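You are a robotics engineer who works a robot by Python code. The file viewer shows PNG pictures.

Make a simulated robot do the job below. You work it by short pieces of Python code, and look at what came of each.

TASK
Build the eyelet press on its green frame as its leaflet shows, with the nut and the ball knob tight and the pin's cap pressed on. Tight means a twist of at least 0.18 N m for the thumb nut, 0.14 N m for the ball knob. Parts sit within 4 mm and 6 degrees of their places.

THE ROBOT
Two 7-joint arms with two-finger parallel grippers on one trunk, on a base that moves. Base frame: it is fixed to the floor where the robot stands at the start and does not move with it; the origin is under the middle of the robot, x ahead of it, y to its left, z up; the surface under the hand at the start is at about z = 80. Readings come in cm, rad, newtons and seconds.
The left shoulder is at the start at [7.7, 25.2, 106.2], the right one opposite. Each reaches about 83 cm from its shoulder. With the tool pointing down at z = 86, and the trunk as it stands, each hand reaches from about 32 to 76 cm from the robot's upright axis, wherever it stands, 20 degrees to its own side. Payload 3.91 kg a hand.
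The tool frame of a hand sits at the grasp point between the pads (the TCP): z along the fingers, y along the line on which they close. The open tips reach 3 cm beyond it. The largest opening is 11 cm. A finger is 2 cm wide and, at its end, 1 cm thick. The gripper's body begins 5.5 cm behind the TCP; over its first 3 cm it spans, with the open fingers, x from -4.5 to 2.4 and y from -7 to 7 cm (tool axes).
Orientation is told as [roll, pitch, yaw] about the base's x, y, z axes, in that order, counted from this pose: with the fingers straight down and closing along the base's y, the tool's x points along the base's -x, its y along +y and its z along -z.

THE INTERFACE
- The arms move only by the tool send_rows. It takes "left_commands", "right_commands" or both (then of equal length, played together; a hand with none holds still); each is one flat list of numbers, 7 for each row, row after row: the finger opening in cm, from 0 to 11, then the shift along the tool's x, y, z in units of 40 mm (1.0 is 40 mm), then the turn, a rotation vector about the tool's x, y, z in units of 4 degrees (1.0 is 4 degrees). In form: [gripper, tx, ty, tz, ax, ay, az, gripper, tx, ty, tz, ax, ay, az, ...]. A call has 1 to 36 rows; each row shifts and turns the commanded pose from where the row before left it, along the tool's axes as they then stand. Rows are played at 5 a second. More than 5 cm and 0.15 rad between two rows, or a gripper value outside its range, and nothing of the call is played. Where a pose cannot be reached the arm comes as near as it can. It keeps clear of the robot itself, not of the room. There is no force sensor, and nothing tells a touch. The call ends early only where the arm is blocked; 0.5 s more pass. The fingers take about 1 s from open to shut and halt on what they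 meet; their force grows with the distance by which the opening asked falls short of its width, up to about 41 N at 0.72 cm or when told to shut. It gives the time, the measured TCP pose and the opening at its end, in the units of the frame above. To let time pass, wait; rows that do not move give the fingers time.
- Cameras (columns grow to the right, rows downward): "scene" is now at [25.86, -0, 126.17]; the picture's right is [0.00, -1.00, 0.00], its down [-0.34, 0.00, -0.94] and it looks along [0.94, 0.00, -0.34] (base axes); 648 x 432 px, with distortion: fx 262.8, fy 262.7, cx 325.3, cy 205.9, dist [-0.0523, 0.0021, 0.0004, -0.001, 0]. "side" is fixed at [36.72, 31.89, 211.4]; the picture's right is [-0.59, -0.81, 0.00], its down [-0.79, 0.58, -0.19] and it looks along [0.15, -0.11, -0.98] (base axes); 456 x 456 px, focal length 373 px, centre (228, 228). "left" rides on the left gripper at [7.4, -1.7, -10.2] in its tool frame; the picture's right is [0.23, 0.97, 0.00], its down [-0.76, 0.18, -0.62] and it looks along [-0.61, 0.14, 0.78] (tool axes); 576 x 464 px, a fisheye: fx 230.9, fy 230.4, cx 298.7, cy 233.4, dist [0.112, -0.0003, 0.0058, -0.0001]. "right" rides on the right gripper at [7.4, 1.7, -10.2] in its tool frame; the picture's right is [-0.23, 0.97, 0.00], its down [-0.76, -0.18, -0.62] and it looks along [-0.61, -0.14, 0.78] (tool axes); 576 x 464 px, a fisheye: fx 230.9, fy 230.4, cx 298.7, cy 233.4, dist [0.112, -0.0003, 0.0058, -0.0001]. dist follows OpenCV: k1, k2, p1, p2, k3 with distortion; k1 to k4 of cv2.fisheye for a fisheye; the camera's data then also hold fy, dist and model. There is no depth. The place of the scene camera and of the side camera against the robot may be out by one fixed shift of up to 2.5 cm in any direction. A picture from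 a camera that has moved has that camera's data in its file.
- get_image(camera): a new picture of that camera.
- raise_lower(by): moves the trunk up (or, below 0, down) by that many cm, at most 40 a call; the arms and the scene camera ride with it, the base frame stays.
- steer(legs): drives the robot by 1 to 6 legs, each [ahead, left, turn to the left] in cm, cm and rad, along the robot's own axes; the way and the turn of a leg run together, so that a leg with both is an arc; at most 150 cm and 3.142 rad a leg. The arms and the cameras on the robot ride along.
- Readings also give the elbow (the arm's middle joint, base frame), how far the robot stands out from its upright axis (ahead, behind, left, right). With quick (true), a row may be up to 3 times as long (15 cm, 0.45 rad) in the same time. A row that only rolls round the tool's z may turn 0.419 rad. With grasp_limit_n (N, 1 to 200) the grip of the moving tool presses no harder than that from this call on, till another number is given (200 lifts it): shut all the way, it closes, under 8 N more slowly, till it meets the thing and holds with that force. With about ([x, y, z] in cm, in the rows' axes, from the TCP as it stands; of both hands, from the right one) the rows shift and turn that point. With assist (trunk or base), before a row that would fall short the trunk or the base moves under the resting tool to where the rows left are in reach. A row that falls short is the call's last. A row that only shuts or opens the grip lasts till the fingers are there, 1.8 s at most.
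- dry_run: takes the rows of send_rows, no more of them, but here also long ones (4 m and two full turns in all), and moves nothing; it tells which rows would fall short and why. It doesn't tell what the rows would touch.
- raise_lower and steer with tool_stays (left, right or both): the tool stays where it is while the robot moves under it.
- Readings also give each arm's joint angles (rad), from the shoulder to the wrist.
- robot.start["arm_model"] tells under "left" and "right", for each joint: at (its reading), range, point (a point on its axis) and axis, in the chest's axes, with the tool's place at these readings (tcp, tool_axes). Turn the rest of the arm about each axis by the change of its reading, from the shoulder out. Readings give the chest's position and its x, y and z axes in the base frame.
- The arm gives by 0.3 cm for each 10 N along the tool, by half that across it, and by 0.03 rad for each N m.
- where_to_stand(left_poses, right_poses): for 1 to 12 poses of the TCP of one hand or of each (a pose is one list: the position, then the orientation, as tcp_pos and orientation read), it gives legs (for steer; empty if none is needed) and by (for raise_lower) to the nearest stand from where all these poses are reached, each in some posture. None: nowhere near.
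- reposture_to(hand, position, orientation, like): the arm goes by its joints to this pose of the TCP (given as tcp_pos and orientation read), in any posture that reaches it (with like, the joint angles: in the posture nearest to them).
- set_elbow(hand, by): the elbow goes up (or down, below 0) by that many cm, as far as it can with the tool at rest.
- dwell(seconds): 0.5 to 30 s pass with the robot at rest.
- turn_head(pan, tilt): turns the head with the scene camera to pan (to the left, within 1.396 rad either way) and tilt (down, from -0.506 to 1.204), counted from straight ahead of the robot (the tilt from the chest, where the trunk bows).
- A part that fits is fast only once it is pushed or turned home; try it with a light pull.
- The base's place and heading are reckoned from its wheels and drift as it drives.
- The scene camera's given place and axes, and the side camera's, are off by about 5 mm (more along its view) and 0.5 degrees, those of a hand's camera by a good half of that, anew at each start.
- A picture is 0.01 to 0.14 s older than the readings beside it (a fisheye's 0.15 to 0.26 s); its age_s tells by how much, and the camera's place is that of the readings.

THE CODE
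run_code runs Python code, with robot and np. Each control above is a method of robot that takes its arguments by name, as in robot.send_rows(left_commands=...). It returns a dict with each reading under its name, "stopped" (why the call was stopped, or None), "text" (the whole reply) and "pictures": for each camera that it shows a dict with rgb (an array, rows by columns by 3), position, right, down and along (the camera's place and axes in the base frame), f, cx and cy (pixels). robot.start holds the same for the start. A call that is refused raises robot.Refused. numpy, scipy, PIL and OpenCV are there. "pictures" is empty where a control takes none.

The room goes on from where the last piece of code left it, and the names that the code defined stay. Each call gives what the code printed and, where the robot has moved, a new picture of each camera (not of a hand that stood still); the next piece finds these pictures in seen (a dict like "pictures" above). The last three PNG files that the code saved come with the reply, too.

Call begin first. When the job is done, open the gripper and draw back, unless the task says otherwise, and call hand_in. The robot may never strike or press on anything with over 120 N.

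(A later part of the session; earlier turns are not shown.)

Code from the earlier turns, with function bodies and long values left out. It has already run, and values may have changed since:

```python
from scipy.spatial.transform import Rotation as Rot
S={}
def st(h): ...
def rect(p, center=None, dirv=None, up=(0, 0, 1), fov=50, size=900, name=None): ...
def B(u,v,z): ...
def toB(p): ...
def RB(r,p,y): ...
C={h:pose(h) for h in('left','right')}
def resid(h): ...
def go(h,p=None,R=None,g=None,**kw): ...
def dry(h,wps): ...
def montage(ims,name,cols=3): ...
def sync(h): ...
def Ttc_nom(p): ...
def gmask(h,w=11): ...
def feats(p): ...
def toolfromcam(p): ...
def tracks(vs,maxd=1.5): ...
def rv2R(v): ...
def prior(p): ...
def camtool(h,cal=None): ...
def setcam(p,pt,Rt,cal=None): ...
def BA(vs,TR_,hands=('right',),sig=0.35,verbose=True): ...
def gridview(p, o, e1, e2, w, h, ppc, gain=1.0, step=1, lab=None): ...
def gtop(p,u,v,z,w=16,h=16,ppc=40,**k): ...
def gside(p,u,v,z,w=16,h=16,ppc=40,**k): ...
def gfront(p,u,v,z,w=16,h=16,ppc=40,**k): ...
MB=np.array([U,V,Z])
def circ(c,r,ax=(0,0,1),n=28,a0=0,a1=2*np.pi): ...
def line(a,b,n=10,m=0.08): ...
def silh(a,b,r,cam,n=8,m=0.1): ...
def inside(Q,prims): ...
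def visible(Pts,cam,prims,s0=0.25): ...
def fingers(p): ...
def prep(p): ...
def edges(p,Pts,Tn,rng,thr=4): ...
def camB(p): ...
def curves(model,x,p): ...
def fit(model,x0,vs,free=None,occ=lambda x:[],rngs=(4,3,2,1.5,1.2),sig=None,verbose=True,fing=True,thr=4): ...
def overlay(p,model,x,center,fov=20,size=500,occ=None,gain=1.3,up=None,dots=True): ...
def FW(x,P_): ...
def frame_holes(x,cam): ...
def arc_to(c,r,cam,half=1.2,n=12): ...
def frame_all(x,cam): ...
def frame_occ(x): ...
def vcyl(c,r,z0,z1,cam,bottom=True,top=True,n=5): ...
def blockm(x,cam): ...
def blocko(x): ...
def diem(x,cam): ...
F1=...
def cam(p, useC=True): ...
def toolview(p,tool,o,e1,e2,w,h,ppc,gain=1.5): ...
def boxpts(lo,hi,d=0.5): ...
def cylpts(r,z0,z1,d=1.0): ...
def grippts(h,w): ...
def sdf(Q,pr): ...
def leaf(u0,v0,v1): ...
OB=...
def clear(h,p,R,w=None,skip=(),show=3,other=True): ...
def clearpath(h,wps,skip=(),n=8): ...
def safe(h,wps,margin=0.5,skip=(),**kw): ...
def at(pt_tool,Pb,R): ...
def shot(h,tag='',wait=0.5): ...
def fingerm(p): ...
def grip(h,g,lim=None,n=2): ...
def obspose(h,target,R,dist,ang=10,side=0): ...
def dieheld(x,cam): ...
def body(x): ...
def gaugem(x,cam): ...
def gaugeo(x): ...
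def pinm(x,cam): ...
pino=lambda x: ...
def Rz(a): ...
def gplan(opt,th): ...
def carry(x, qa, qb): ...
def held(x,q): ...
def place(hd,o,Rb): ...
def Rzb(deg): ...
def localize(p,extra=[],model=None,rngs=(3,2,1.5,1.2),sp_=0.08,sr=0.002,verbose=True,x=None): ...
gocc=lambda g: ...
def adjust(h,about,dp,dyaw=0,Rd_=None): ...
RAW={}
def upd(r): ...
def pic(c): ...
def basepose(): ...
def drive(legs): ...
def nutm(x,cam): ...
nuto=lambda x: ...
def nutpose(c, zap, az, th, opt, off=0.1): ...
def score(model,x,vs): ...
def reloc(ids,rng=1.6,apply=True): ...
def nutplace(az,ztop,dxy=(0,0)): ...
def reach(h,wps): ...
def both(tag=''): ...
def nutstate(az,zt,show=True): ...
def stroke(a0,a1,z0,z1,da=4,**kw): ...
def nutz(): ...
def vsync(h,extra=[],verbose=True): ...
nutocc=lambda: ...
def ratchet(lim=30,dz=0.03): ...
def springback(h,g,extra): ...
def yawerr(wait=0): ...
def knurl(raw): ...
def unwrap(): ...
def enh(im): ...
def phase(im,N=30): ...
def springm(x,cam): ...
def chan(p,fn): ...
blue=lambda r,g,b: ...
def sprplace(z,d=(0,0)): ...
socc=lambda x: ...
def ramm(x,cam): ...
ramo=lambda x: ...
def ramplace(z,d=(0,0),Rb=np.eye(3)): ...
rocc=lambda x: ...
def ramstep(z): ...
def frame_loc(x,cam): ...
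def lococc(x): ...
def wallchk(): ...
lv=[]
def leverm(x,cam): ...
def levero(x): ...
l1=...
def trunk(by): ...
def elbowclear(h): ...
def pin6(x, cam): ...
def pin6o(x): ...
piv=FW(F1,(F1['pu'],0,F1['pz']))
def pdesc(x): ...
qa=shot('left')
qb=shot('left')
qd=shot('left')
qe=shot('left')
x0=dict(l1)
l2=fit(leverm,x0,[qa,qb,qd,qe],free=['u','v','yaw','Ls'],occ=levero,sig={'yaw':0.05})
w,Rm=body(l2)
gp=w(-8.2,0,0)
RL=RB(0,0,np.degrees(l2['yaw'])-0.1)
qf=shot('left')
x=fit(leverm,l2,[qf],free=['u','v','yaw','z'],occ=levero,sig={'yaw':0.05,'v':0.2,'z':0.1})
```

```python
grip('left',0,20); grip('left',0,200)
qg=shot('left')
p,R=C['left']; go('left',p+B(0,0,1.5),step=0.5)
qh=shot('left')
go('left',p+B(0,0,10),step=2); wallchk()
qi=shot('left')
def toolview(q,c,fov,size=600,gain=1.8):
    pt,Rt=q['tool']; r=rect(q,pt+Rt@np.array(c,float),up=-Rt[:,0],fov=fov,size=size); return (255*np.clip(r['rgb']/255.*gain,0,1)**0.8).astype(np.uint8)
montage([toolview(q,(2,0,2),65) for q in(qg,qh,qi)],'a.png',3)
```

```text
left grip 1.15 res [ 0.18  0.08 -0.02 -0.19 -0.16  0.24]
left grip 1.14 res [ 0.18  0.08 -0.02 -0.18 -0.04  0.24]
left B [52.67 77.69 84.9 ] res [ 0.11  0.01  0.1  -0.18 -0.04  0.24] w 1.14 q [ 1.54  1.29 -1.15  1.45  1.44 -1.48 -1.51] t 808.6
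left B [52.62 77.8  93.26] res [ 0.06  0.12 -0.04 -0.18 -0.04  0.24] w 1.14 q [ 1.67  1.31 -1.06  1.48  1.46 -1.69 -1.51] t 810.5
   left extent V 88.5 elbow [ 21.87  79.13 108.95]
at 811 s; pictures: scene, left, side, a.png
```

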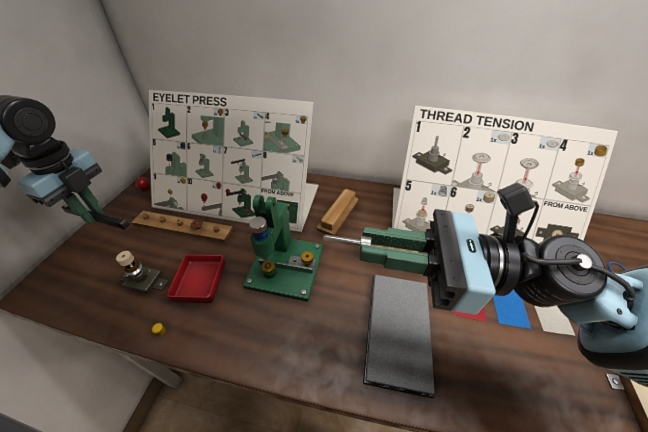

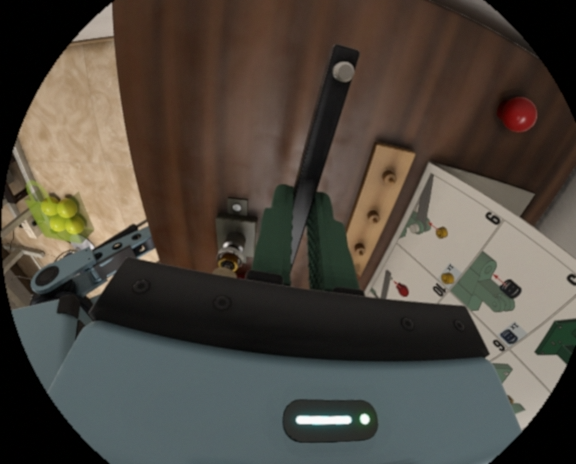

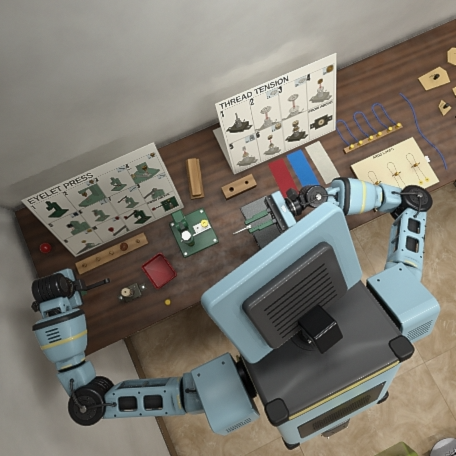

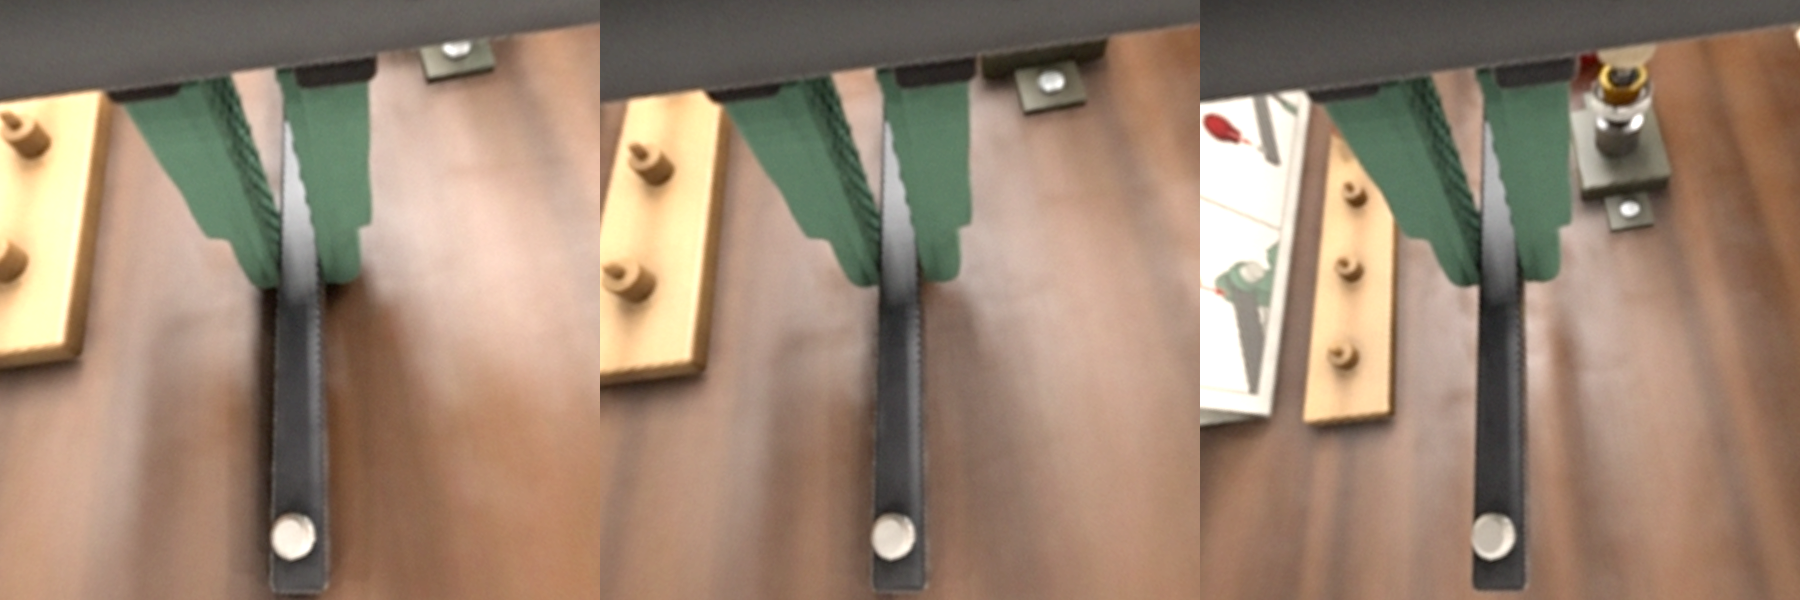

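```python
hl=held(dict(l2,ry=0.0),qf); print(hl)
hl=(np.array([hl[0][0],0.0,hl[0][2]]),np.diag([-1.,1,-1]))
fy=np.degrees(F1['yaw']); print(fy,piv)
safe('left',[(B(51,72,106),RL,0),(B(48,58,106),RB(0,0,fy),0)],step=2.5,astep=0.1); wallchk()
pL,RLv=place(hl,(piv[0],piv[1],101.0),Rzb(fy)); print(toB(pL))
safe('left',[(pL+B(0,0,2),RLv,0),(pL,RLv,0)],step=2.5)
RR=RB(0,90,-90+fy)
safe('right',[(B(55,25,102),RR,0)],step=2.5)
qr,ql=both()
```

```text
(array([-8.24, -0.05,  2.35]), array([[-1., -0., -0.],
       [-0.,  1.,  0.],
       [ 0.,  0., -1.]]))
-0.5016887261460123 [56.75 40.27 97.61]
clear [(6.58, 'finger', 'tens'), (15.24, 'cam', 'wall')]
left B [ 48.19  58.08 105.87] res [ 0.19  0.08 -0.13  0.06 -0.06 -0.21] w 1.14 q [ 2.09  1.16 -1.21  1.96  1.74 -1.93  0.83] t 816.0
   left extent V 85.1 elbow [ 26.87  77.44 113.88]
[ 48.51  40.34 103.35]
clear [(6.09, 'finger', 'spring'), (4.3, 'finger', 'spring')]
left B [ 48.62  40.32 103.38] res [ 0.11 -0.02  0.03  0.06 -0.06 -0.1 ] w 1.14 q [ 2.17  0.74 -1.39  1.99  1.75 -1.77  1.27] t 818.2
clear [(8.96, 'finger', 'o_body')]
right B [ 54.88  25.16 101.91] res [-0.12  0.16 -0.09  0.29  0.34 -0.18] w 1.65 q [ 1.54  0.58 -1.18  1.72 -0.64  0.56 -1.3 ] t 819.7
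at 820 s; pictures: scene, right, left, side
```

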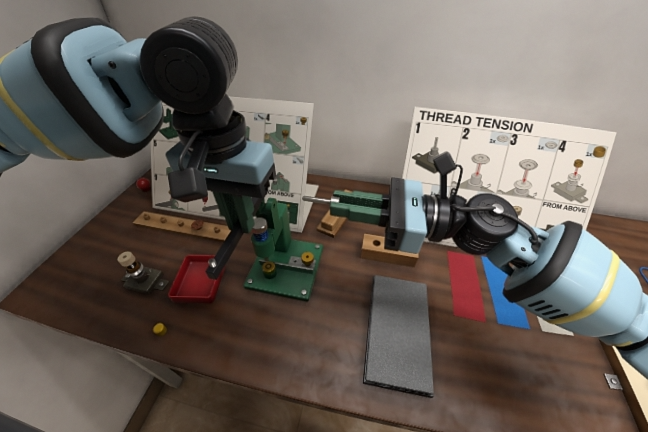

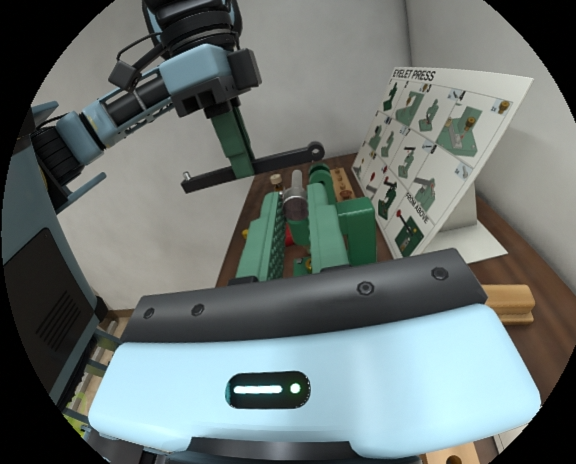

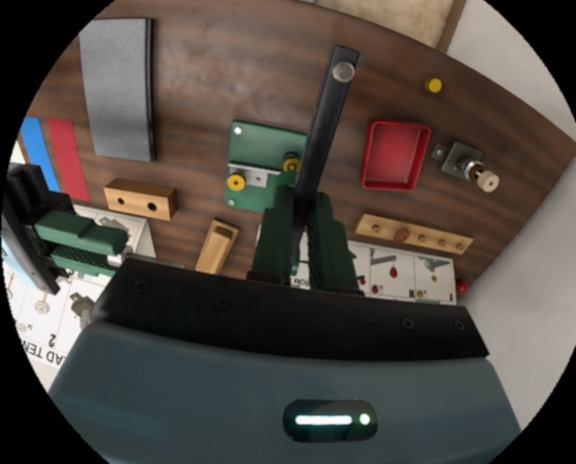

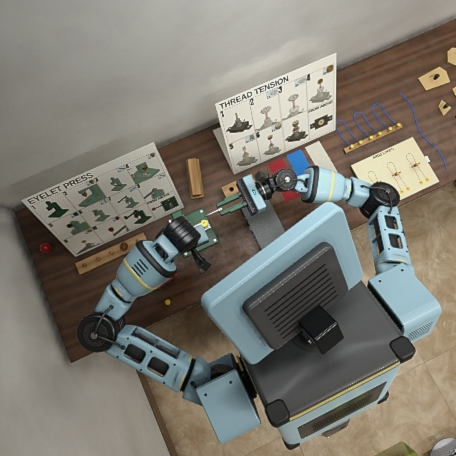

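```python
def pinclear(p,R):
    Q=np.array([p+R@[0,0,z] for z in np.linspace(3,7.65,6)])@MB.T
    return min((round(float(sdf(Q,pr).min())-0.4,2),n) for n,pr in OB.items())
def levOB(x):
    w,Rm=body(x); OB['lever']=('obox',w(-7.9,0,0),Rm,(8.9,0.62,1.0))
def levnow():
    p,R=C['left']; o=MB@(p+R@hl[0]); e=Rot.from_matrix(MB@R@hl[1]).as_euler('xyz'); y=dict(lv); y.update(u=o[0],v=o[1],z=o[2],rx=e[0],ry=e[1],yaw=e[2]); return y
lv=dict(l2); lv['hw']=0.57
x=levnow(); levOB(x); print(x)
cands=[(B(57,28,96),RB(0,90,-90)),(B(59,29.5,97),RB(0,50,-90)),(B(61,32,101),RB(0,10,-90))]
for p,R in cands: print(clear('right',p,R),pinclear(p,R))
print(clearpath('right',[(p,R,0) for p,R in cands]))
dry('right',cands)
```

```text
{'u': np.float64(56.750885482718246), 'v': np.float64(40.26853057512518), 'z': np.float64(101.0), 'yaw': np.float64(-0.008756120091384063), 'ry': np.float64(0.0), 'hw': 0.57, 'ht': 0.5140420155171433, 'hb': 0.960725345386492, 'L': 16.6, 'Ls': 15.921437688207767, 're': 0.934170995449647, 'we': 0.6084471076415963, 'rh': 0.4, 'hs': 1.1, 'rs': 0.41763408476244, 'rx': np.float64(0.0)}
[(7.6, 'finger', 'fork'), (7.6, 'finger', 'forktop'), (7.82, 'finger', 'col')] (2.55, 'fork')
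[(6.16, 'finger', 'fork'), (6.21, 'finger', 'forktop'), (6.7, 'finger', 'col')] (2.74, 'col')
[(3.07, 'body', 'o_body'), (4.5, 'body', 'o_wrist'), (5.46, 'finger', 'forktop')] (4.8, 'col')
[(7.6, 'finger', 'fork'), (6.16, 'finger', 'fork'), (3.07, 'body', 'o_body')]
every row is in reach
at 820 s; pictures: scene, side
```

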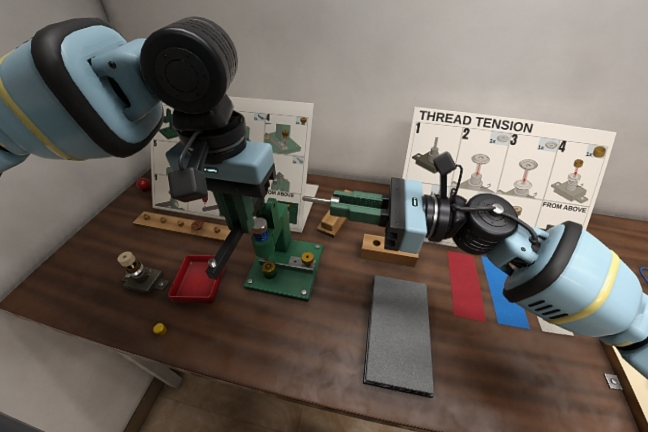

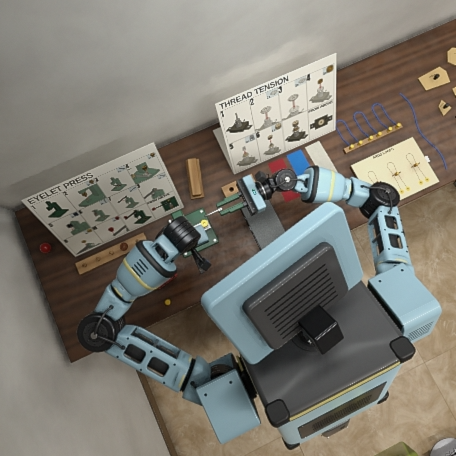

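```python
vs=[]
for p,R in cands:
    safe('right',[(p,R,0)],margin=1.5,step=2.5); print(elbowclear('right'),toB(S['right_elbow']))
    vs.append(shot('right'))
x=levnow()
vl=[localize(q,levero(x)) for q in vs]
def both_m(x,cam): return leverm(x,cam)+frame_loc(F1,cam)
occ2=lambda x:levero(x)+lococc(F1)
montage([overlay(q,both_m,x,(56,40.3,99),fov=f,size=640,occ=occ2,gain=1.6) for q,f in zip(vl,(25,30,40))]+[overlay(q,None,x,(56,40.3,99),fov=f,size=640,gain=1.6) for q,f in zip(vl,(25,30,40))],'a.png')
```

```text
clear [(7.6, 'finger', 'fork')]
right B [56.74 28.09 95.88] res [-0.26  0.09 -0.12  0.16  0.29  0.01] w 1.65 q [ 1.44  0.44 -1.15  1.52 -0.66  0.64 -1.44] t 821.1
[(7.6, 'table'), (8.9, 'frog')] [ 36.54 -14.05  95.06]
clear [(6.16, 'finger', 'fork')]
right B [58.7  29.5  96.84] res [-0.3  -0.   -0.16  0.14  0.48 -0.21] w 1.65 q [ 2.09  0.34 -1.74  1.46 -0.94  0.69 -0.77] t 823.2
[(25.8, 'table'), (26.4, 'frog')] [ 42.54 -10.67 113.32]
clear [(3.07, 'body', 'o_body')]
right B [ 60.69  32.03 100.94] res [-0.31  0.03 -0.06  0.14  0.28 -0.22] w 1.65 q [ 2.37 -0.13 -1.93  0.96 -0.98  1.3  -0.6 ] t 825.4
[(32.8, 'mat'), (33.0, 'lever')] [ 41.81   4.33 121.63]
loc 286 [-0.14 -0.09 -0.07] [-0.13  0.11  0.  ] n 145 med 0.20
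loc 287 [-0.12 -0.02  0.05] [-0.25  0.05 -0.02] n 210 med 0.18
loc 288 [-0.15 -0.03  0.06] [-0.03 -0.07 -0.14] n 182 med 0.24
at 826 s; pictures: scene, right, side, a.png
```

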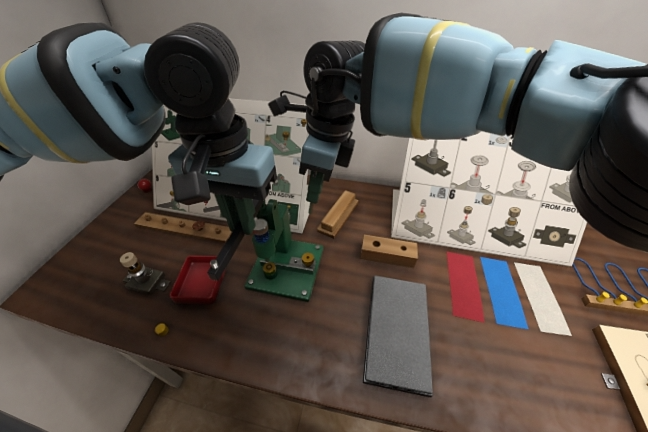

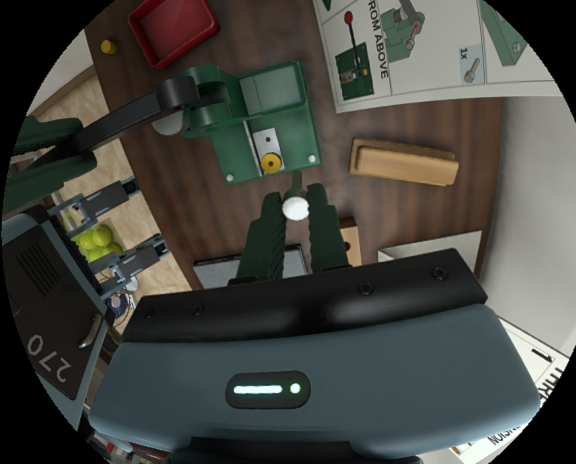

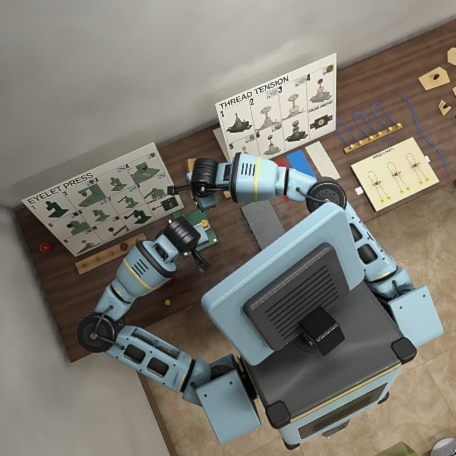

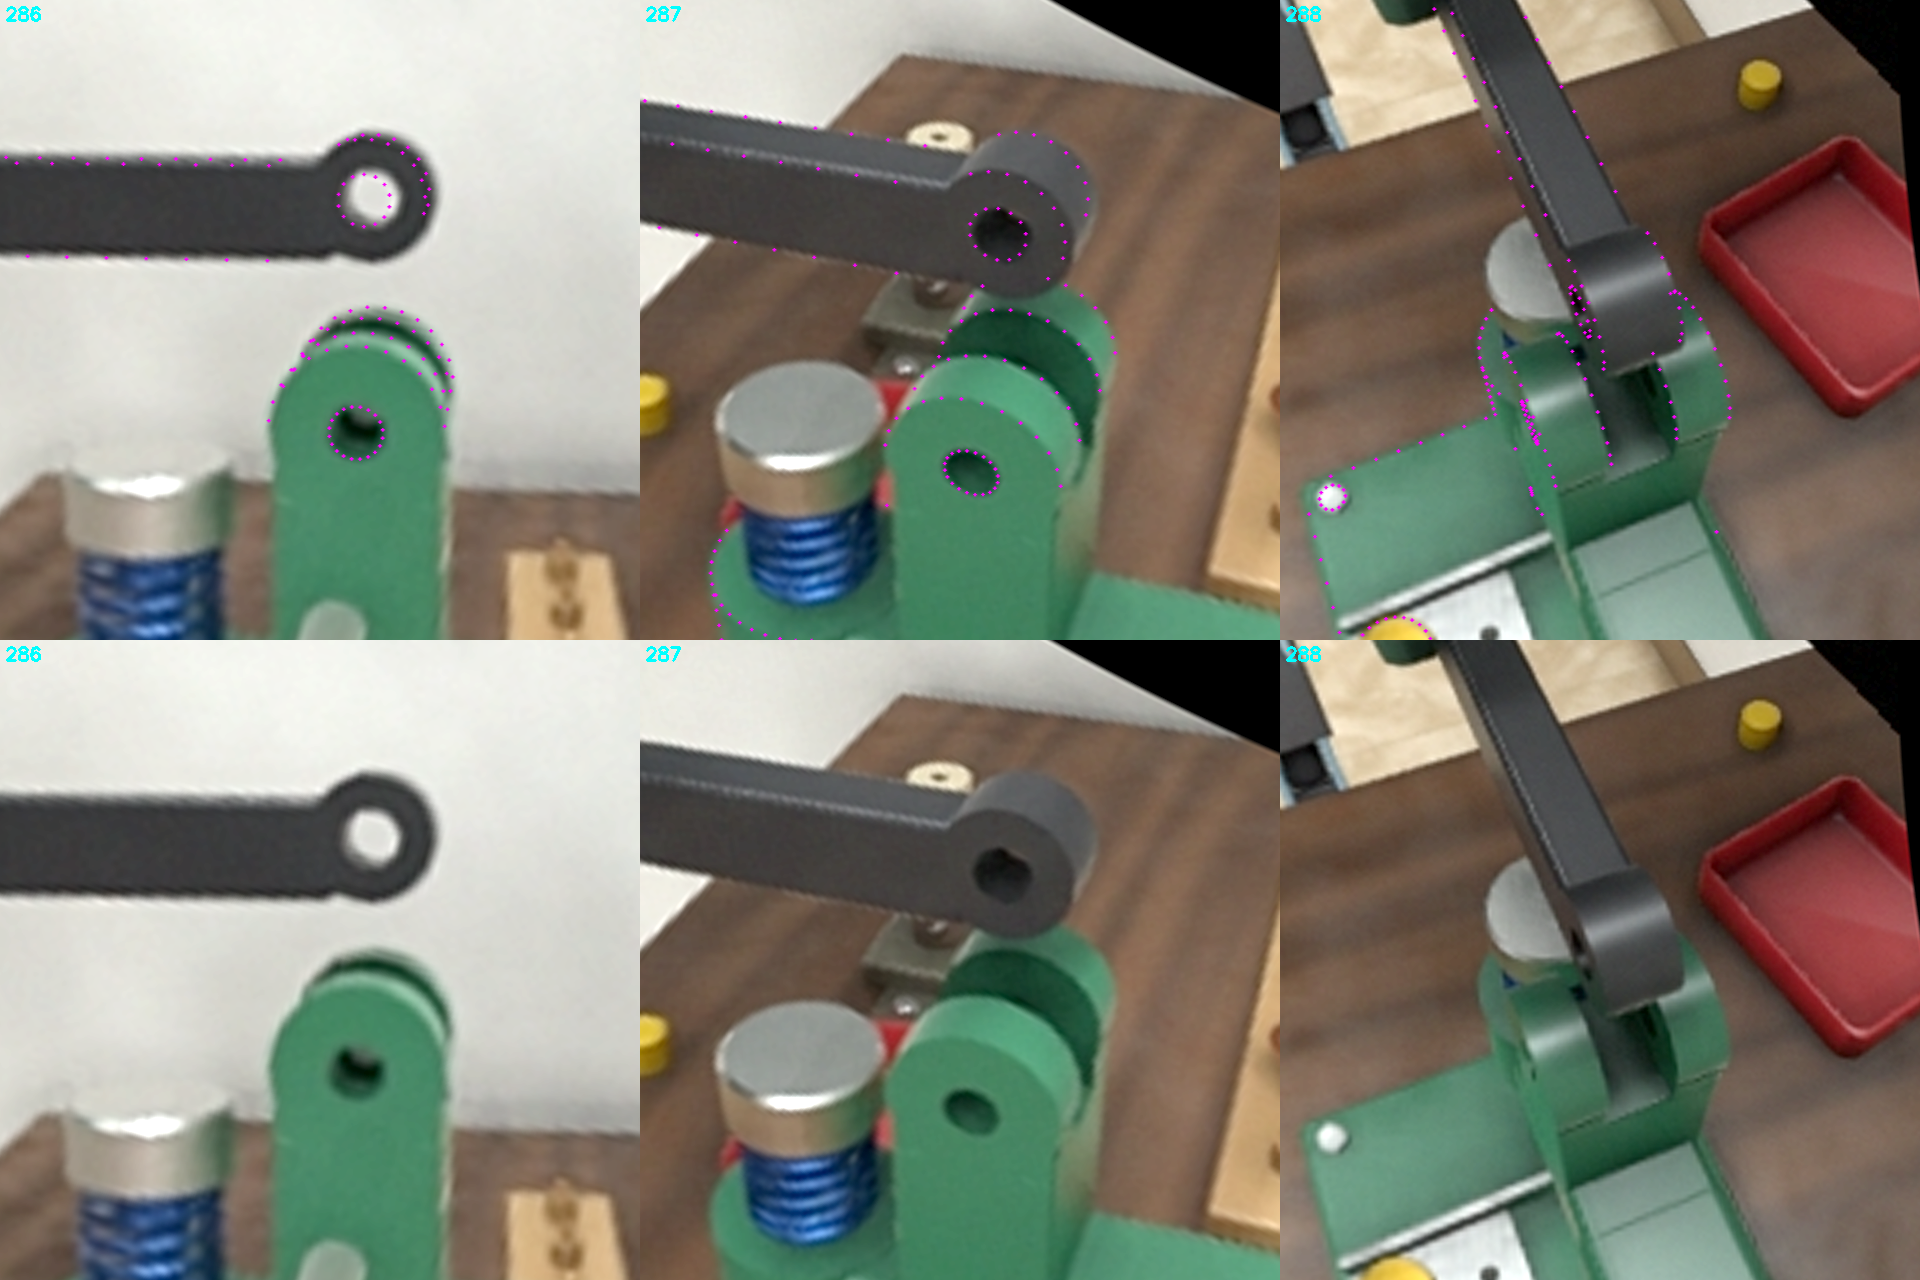

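```python
def lev2(x,cam):
    w,Rm=body(x); cl=Rm.T@(cam-w(0,0,0)); sd=1 if cl[1]>0 else -1; ay=Rm[:,1]; hw=x['hw']; cs=[]
    cs+=[line(w(-1.2,s_*hw,x['ht']),w(-x['Ls']+1,s_*hw,x['ht']),30,.02) for s_ in(1,-1)]
    cs.append(line(w(-1.2,sd*hw,-x['hb']),w(-x['L'],sd*hw,-x['hb']),30,.02))
    for s_ in(1,-1):
        t=np.linspace(-1.8,2.3,22); cs.append((np.array([w(x['re']*np.cos(a),s_*x['we'],x['re']*np.sin(a)) for a in t]),np.array([Rm@[-np.sin(a),0,np.cos(a)] for a in t])))
    cs.append(circ(w(0,sd*x['we'],0),x['rh'],ay,16))
    cs.append(silh(w(0,-x['we'],0),w(0,x['we'],0),x['re'],cam,4,.2))
    cs.append(silh(w(-x['Ls'],0,x['ht']),w(-x['Ls'],0,x['ht']+x['hs']),x['rs'],cam,4,.2))
    return cs
def leftocc():
    p,R=C['left']; return fingers(dict(tool=(p,R),w=S['left_grip_width']))
occL=lambda x:levero(x)+lococc(F1)+leftocc()
x=levnow(); x['re']=1.0; x['rh']=0.43
x1=fit(lev2,x,vl,free=['u','v','z','yaw','ry','re','we','rh','ht','hb','hw','Ls'],occ=occL,sig={'yaw':0.05,'ry':0.05})
for q in vl: fit(lev2,x1,[q],free=['u','v','z','yaw','ry'],occ=occL,sig={'yaw':0.005,'ry':0.005,'u':.05,'v':.05,'z':.05},rngs=(2,1.5,1.2))
both_m=lambda x,cam: lev2(x,cam)+frame_loc(F1,cam)
montage([overlay(q,both_m,x1,(56.5,40.3,99.5),fov=f,size=640,occ=occL,gain=1.6) for q,f in zip(vl,(17,20,28))]+[overlay(q,both_m,x1,(49,40.3,100),fov=f,size=640,occ=occL,gain=1.6) for q,f in zip(vl,(50,55,60))],'a.png')
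print(resid('left'))
```

```text
u=56.822(0.007) v=40.256(0.004) z=100.998(0.007) yaw=-0.009(0.001) ry=-0.001(0.001) re=0.989(0.006) we=0.605(0.004) rh=0.404(0.007) ht=0.539(0.011) hb=0.917(0.013) hw=0.573(0.004) Ls=15.909(0.030) | n 393 med 0.18
u=56.840(0.013) v=40.278(0.076) z=101.017(0.011) yaw=-0.003(0.005) ry=-0.001(0.001) | n 145 med 0.25
u=56.820(0.015) v=40.286(0.045) z=100.975(0.027) yaw=-0.011(0.003) ry=-0.003(0.002) | n 141 med 0.17
u=56.813(0.019) v=40.254(0.009) z=101.017(0.036) yaw=-0.009(0.002) ry=-0.001(0.006) | n 110 med 0.10
[ 0.11 -0.07  0.06  0.11 -0.06 -0.21]
at 826 s; pictures: a.png
```

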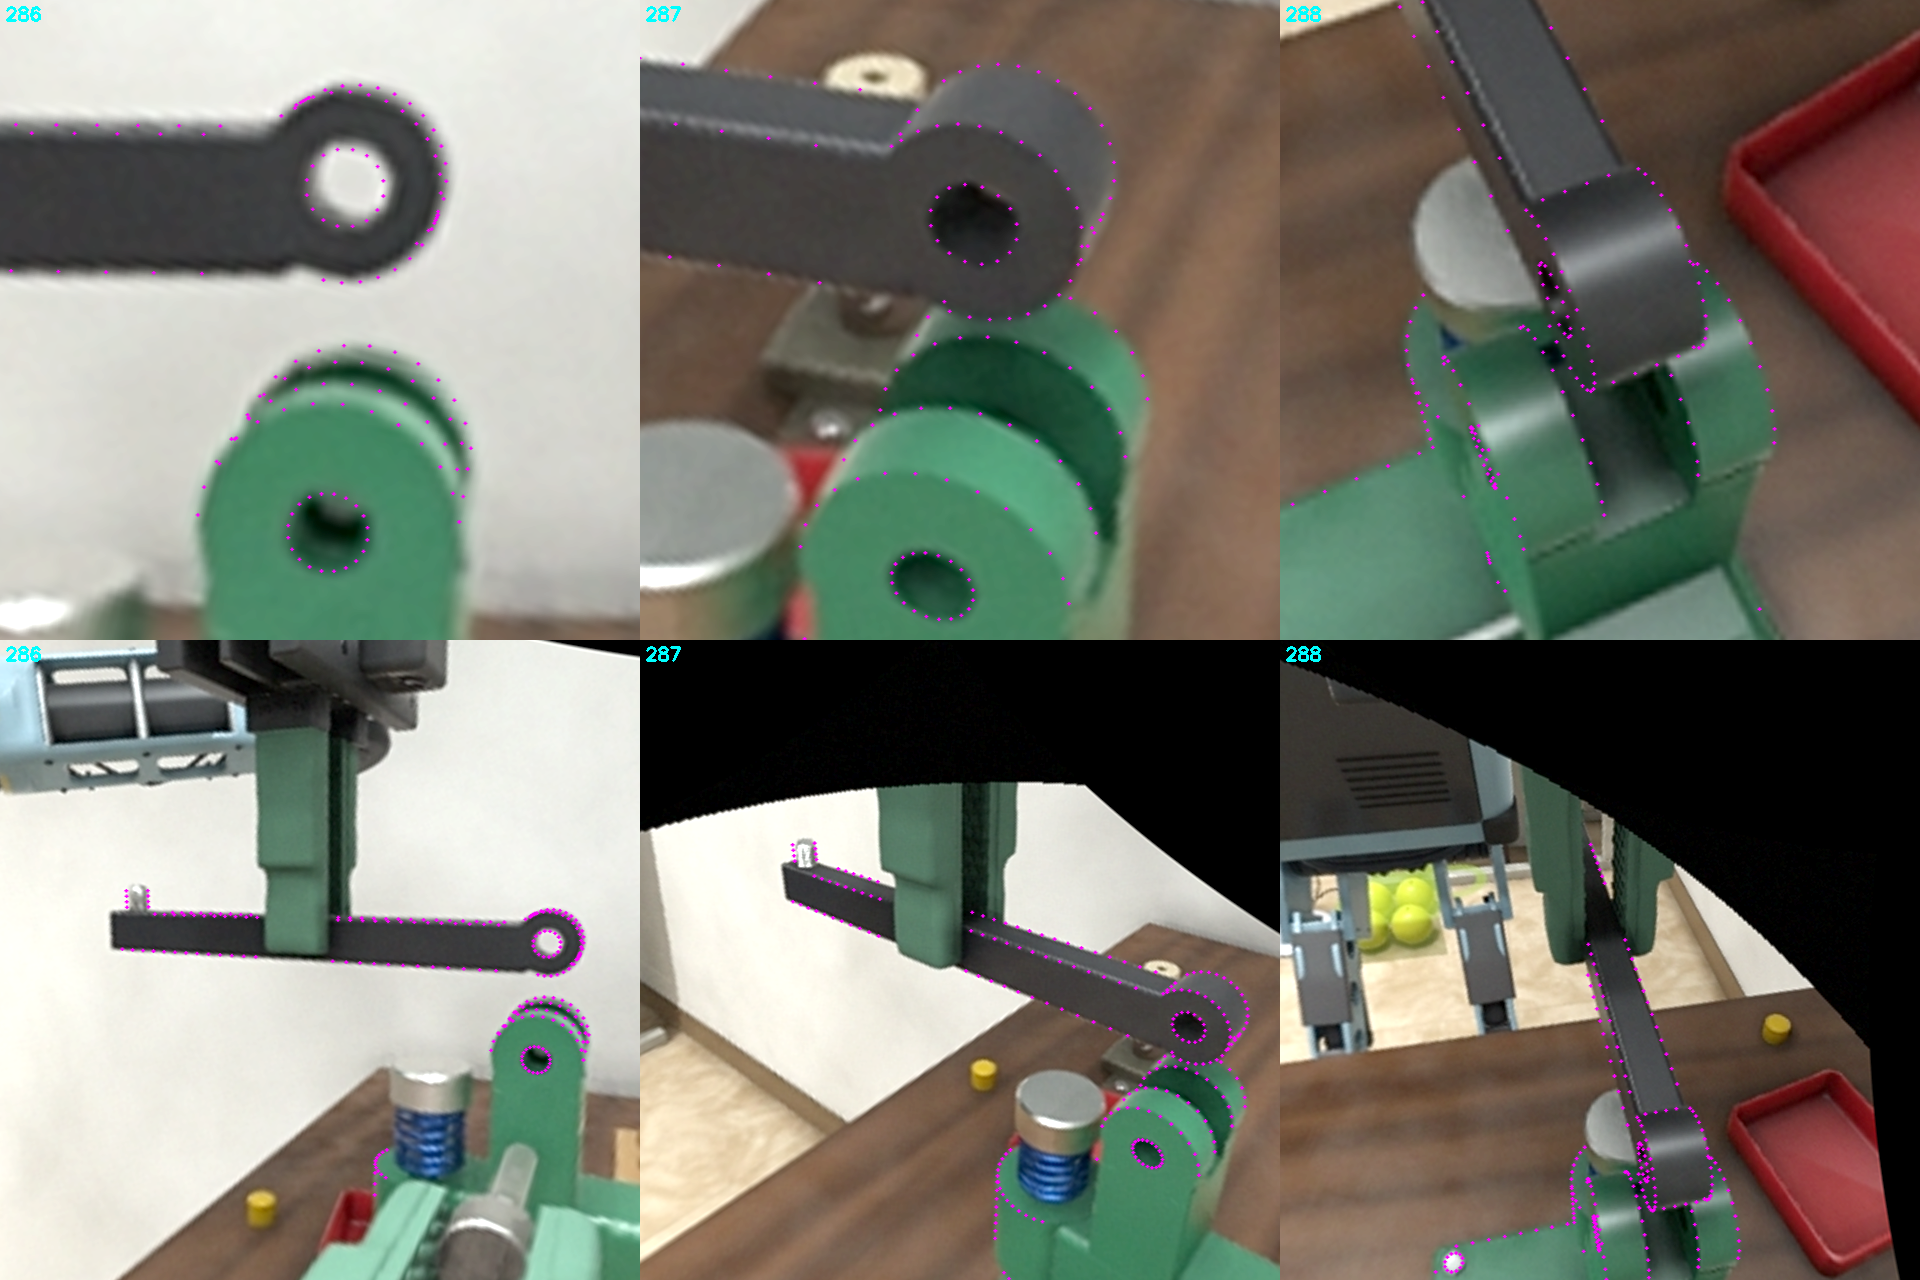

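```python
lv=dict(x1); lv['rx']=0
hl=held(lv,dict(tool=C['left'])); print(hl)
def levgo(u,v,z,step=0.4,ry=0,**k):
    p,R=place(hl,(u,v,z),Rzb(fy)@Rot.from_euler('y',ry,degrees=True).as_matrix()); return go('left',p,R,step=step,**k)
def levsee(free=('u','v','z'),fov=28,sig={'u':.05,'v':.2,'z':.05,'ry':0.01,'yaw':0.005}):
    x=levnow(); q=localize(shot('right'),levero(x)+leftocc()); y=fit(lev2,x,[q],free=list(free),occ=occL,sig=sig,rngs=(3,2,1.5,1.2))
    print('   expected',round(x['u'],3),round(x['v'],3),round(x['z'],3))
    return q,y,overlay(q,both_m,y,(56.3,40.3,98.5),fov=fov,size=640,occ=occL,gain=1.6)
levgo(piv[0],piv[1],100.1)
q,y,im=levsee(); montage([im],'a.png',1); print(piv.tolist())
```

```text
(array([-8.31, -0.01,  2.35]), array([[-1.,  0.,  0.],
       [ 0.,  1., -0.],
       [-0.,  0., -1.]]))
left B [ 48.57  40.26 102.38] res [ 0.13 -0.1  -0.08  0.06 -0.11 -0.2 ] w 1.11 q [ 2.14  0.75 -1.4   2.    1.72 -1.75  1.27] t 826.7
loc 289 [-0.16 -0.03 -0.  ] [-0.09 -0.05 -0.25] n 185 med 0.24
u=56.828(0.033) v=40.208(0.014) z=100.015(0.058) | n 105 med 0.21
   expected 56.751 40.269 100.1
[56.75088548271824, 40.26853057512518, 97.61215786538382]
at 827 s; pictures: scene, left, side, a.png
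```

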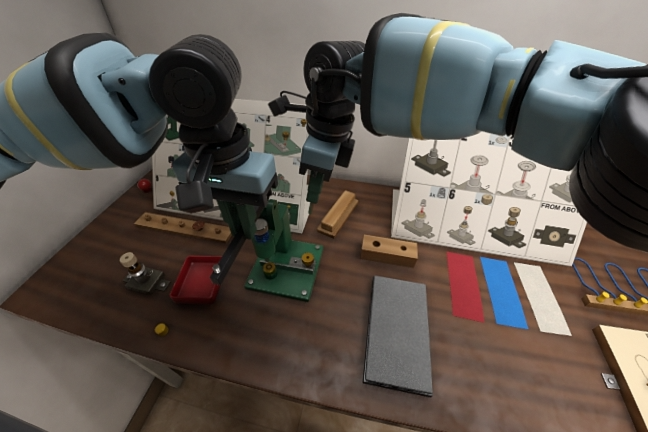

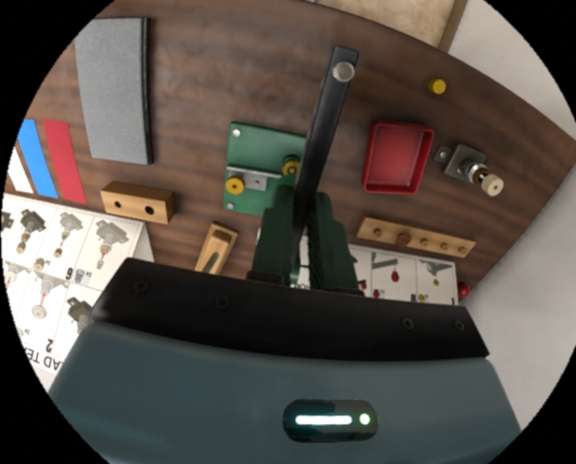

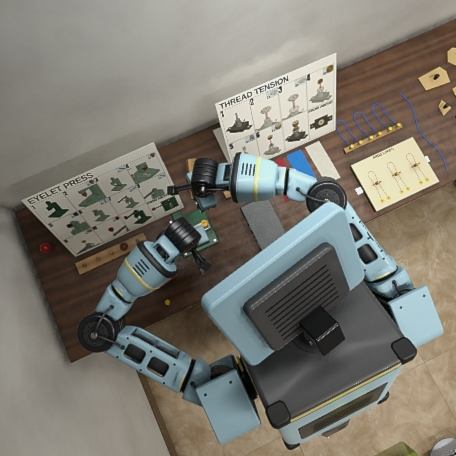

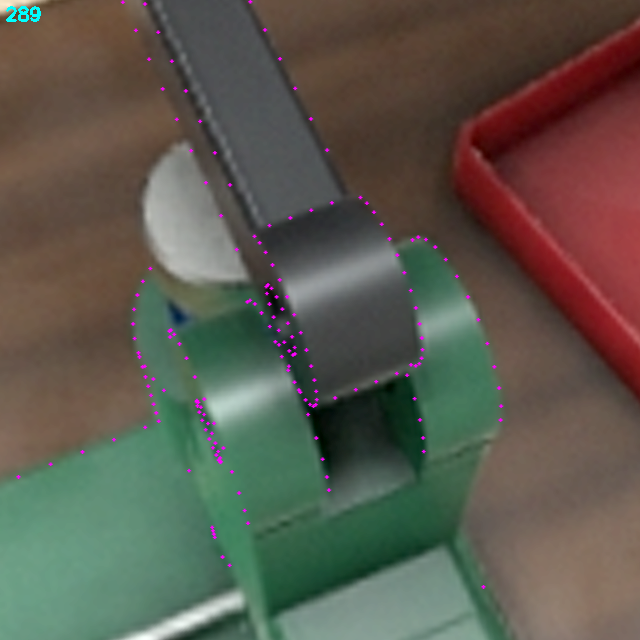

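```python
levgo(piv[0],piv[1]+0.055,100.1)
q,y,im=levsee(); ims=[im]
dv=0.055+(piv[1]-y['v'])*0.7; print('dv',dv)
levgo(piv[0],piv[1]+dv,99.75,step=0.15)
q,y,im=levsee(); ims.append(im)
montage(ims,'a.png',2)
```

```text
left B [ 48.59  40.26 102.41] res [ 0.15 -0.15 -0.05  0.11 -0.11 -0.2 ] w 1.11 q [ 2.14  0.75 -1.4   2.    1.72 -1.75  1.27] t 827.5
loc 290 [-0.15 -0.03  0.01] [-0.07 -0.04 -0.24] n 184 med 0.26
u=56.843(0.029) v=40.198(0.012) z=100.055(0.052) | n 111 med 0.16
   expected 56.751 40.324 100.1
dv 0.10434500254333401
left B [ 48.45  40.21 102.18] res [ 0.   -0.25  0.07 -0.06 -0.74 -0.14] w 1.11 q [ 2.13  0.75 -1.4   2.02  1.71 -1.74  1.27] t 829.0
loc 291 [-0.14 -0.03  0.  ] [-0.09 -0.05 -0.19] n 183 med 0.27
u=56.751(0.030) v=40.227(0.013) z=99.816(0.056) | n 109 med 0.24
   expected 56.751 40.373 99.75
at 830 s; pictures: scene, side, a.png
```

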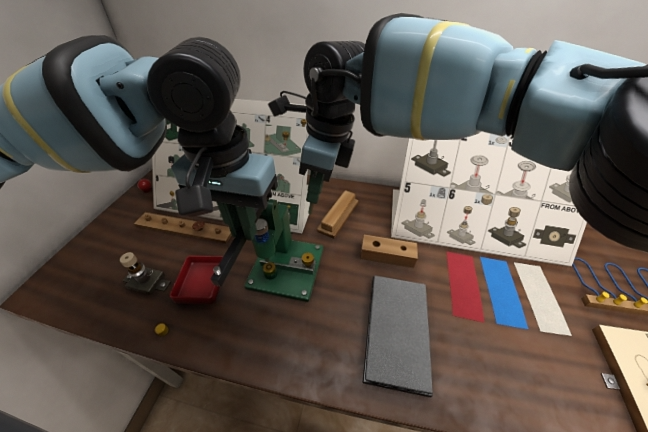

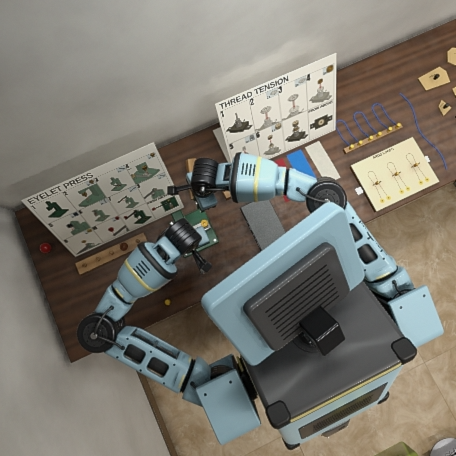

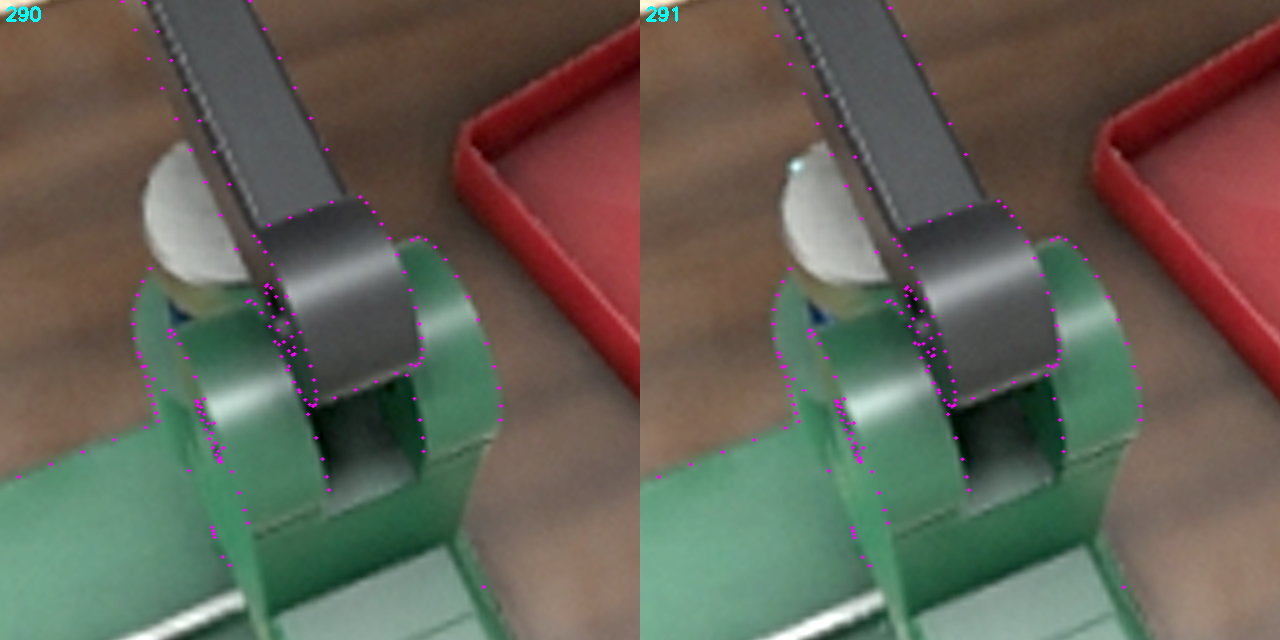

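```python
ims=[]
for i in range(5):
    dv+=0.05
    levgo(piv[0],piv[1]+dv,99.75,step=0.15)
    q,y,im=levsee(); ims.append(im); e=resid('left'); print(dv,e)
    if e[4]>-0.35 or y['v']>piv[1]+0.03: break
montage(ims,'a.png',3)
```

```text
left B [ 48.44  40.23 102.13] res [ 0.   -0.28  0.02 -0.01 -0.74 -0.31] w 1.14 q [ 2.13  0.76 -1.4   2.02  1.71 -1.74  1.27] t 830.0
loc 292 [-0.15 -0.04  0.02] [-0.03 -0.01 -0.18] n 185 med 0.30
u=56.794(0.031) v=40.223(0.013) z=99.890(0.056) | n 108 med 0.21
   expected 56.751 40.423 99.75
0.154345002543334 [ 0.09 -0.17  0.11 -0.12 -0.74 -0.32]
left B [ 48.53  40.44 101.99] res [ 0.09 -0.11 -0.12  0.17  0.   -0.2 ] w 1.14 q [ 2.13  0.75 -1.41  2.01  1.72 -1.75  1.26] t 830.9
loc 293 [-0.16 -0.02  0.02] [-0.07 -0.03 -0.22] n 185 med 0.27
u=56.758(0.026) v=40.329(0.013) z=99.588(0.054) | n 111 med 0.19
   expected 56.751 40.473 99.75
0.204345002543334 [ 0.1  -0.13 -0.07  0.17 -0.11 -0.2 ]
at 831 s; pictures: scene, side, a.png
```

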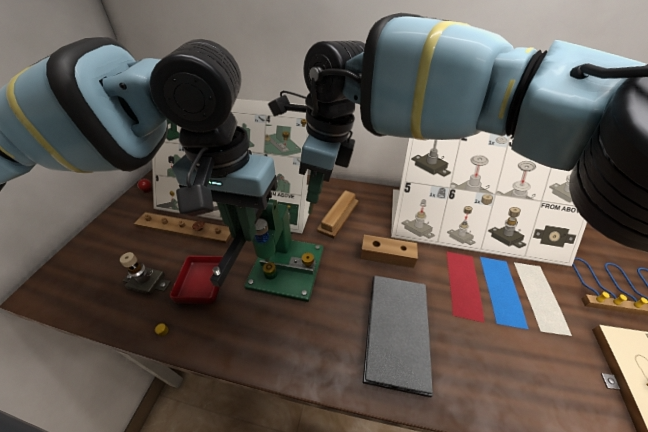

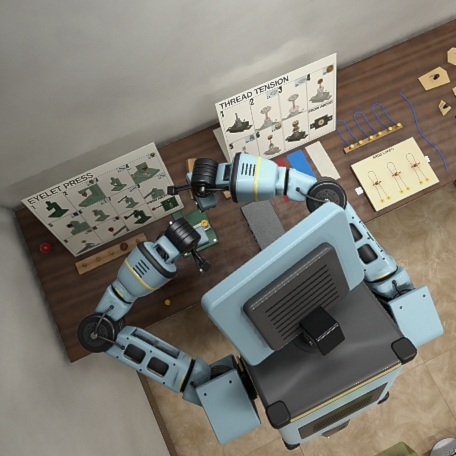

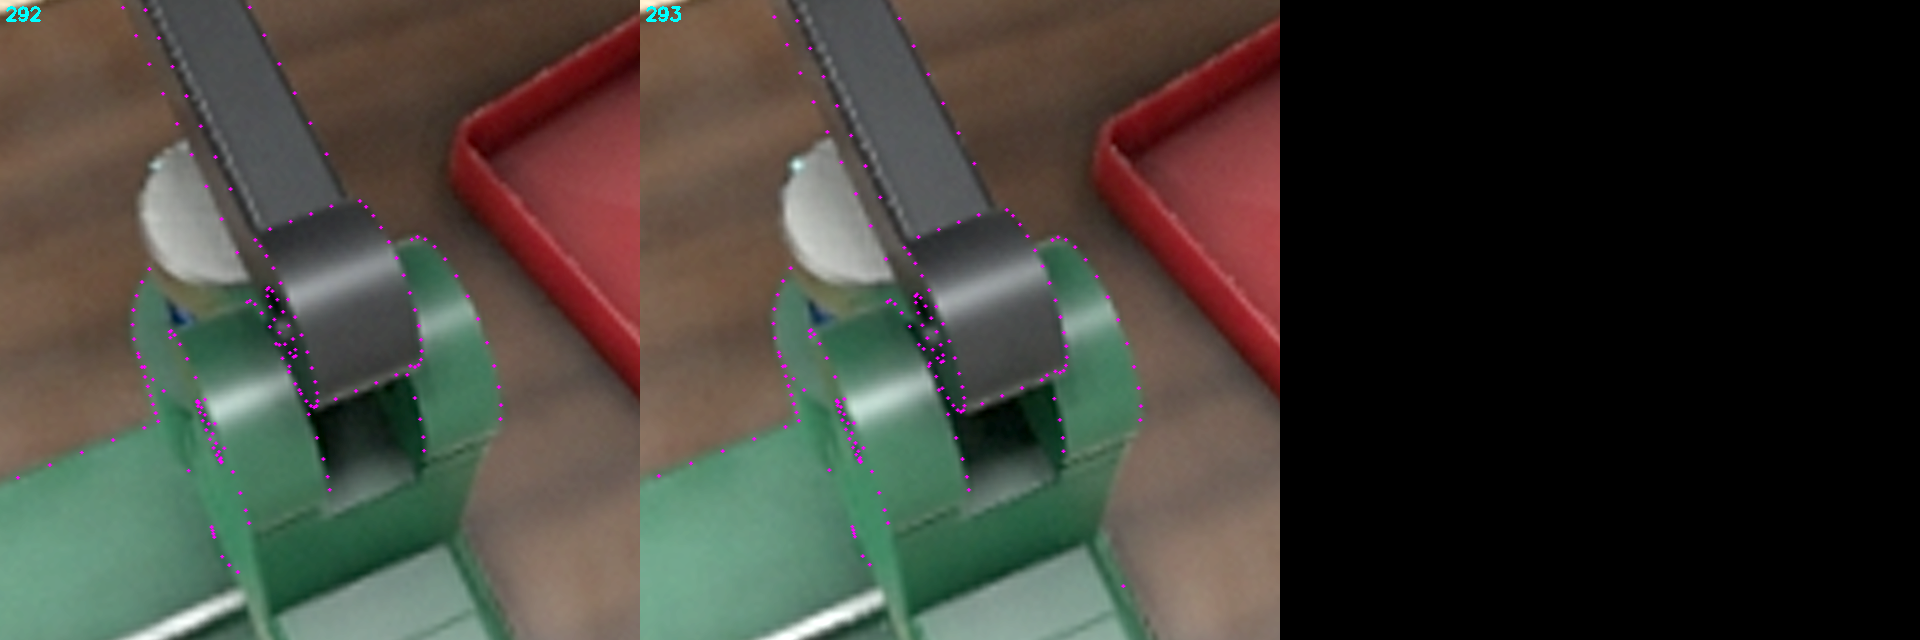

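```python
dv-=0.04
for z in (99.2,98.6,98.0):
    levgo(piv[0],piv[1]+dv,z,step=0.3); e=resid('left')
    if abs(e[4])>0.6: print('load'); break
q,y,im=levsee(); ims=[im]
levOB(levnow())
safe('right',[(B(59,29.5,97),RB(0,50,-90),0)],margin=1.5,step=2.5); q2=shot('right')
safe('right',[(B(58.45,28.5,91.5),RB(0,90,-90),0)],margin=1.5,step=2.5); print(elbowclear('right')); q3=shot('right')
x=levnow(); q2=localize(q2,levero(x)+leftocc()); q3=localize(q3,levero(x)+leftocc())
y=fit(lev2,x,[q,q2,q3],free=['u','v','z','ry','yaw'],occ=occL,sig={'ry':.02,'yaw':.02})
montage([im]+[overlay(k,both_m,y,(56,40.3,97.6),fov=f,size=640,occ=occL,gain=1.6) for k,f in((q2,24),(q3,20))],'a.png')
```

```text
left B [ 48.55  40.42 101.5 ] res [ 0.11 -0.1  -0.06  0.17 -0.11 -0.2 ] w 1.14 q [ 2.12  0.75 -1.41  2.01  1.71 -1.74  1.26] t 832.0
left B [ 48.57  40.41 100.95] res [ 0.13 -0.11 -0.01  0.17 -0.11 -0.2 ] w 1.14 q [ 2.11  0.76 -1.42  2.02  1.69 -1.73  1.27] t 832.8
left B [ 48.57  40.29 100.21] res [ 0.12 -0.23 -0.15  0.06 -0.11 -0.2 ] w 1.14 q [ 2.1   0.76 -1.42  2.02  1.68 -1.72  1.27] t 833.5
loc 294 [-0.14 -0.04  0.02] [-0.02 -0.02 -0.27] n 191 med 0.25
u=56.840(0.022) v=40.294(0.012) z=98.004(0.051) | n 91 med 0.17
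   expected 56.751 40.433 98.0
clear [(3.34, 'body', 'o_body')]
right B [58.62 29.59 96.89] res [-0.38  0.09 -0.11  0.19  0.44 -0.14] w 1.65 q [ 2.1   0.34 -1.74  1.47 -0.94  0.68 -0.76] t 835.8
clear [(3.59, 'body', 'block')]
right B [58.22 28.53 91.41] res [-0.23  0.03 -0.09  0.26  0.08  0.41] w 1.65 q [ 1.37  0.36 -1.14  1.35 -0.63  0.73 -1.59] t 837.9
[(6.1, 'table'), (9.3, 'frog')]
loc 295 [-0.17  0.1   0.  ] [-0.3  -0.01 -0.02] n 210 med 0.20
loc 296 [-0.2   0.03 -0.12] [ 0.02  0.11 -0.03] n 120 med 0.28
u=56.818(0.008) v=40.311(0.006) z=97.971(0.008) ry=-0.008(0.001) yaw=-0.004(0.001) | n 307 med 0.29
at 838 s; pictures: scene, right, left, side, a.png
```

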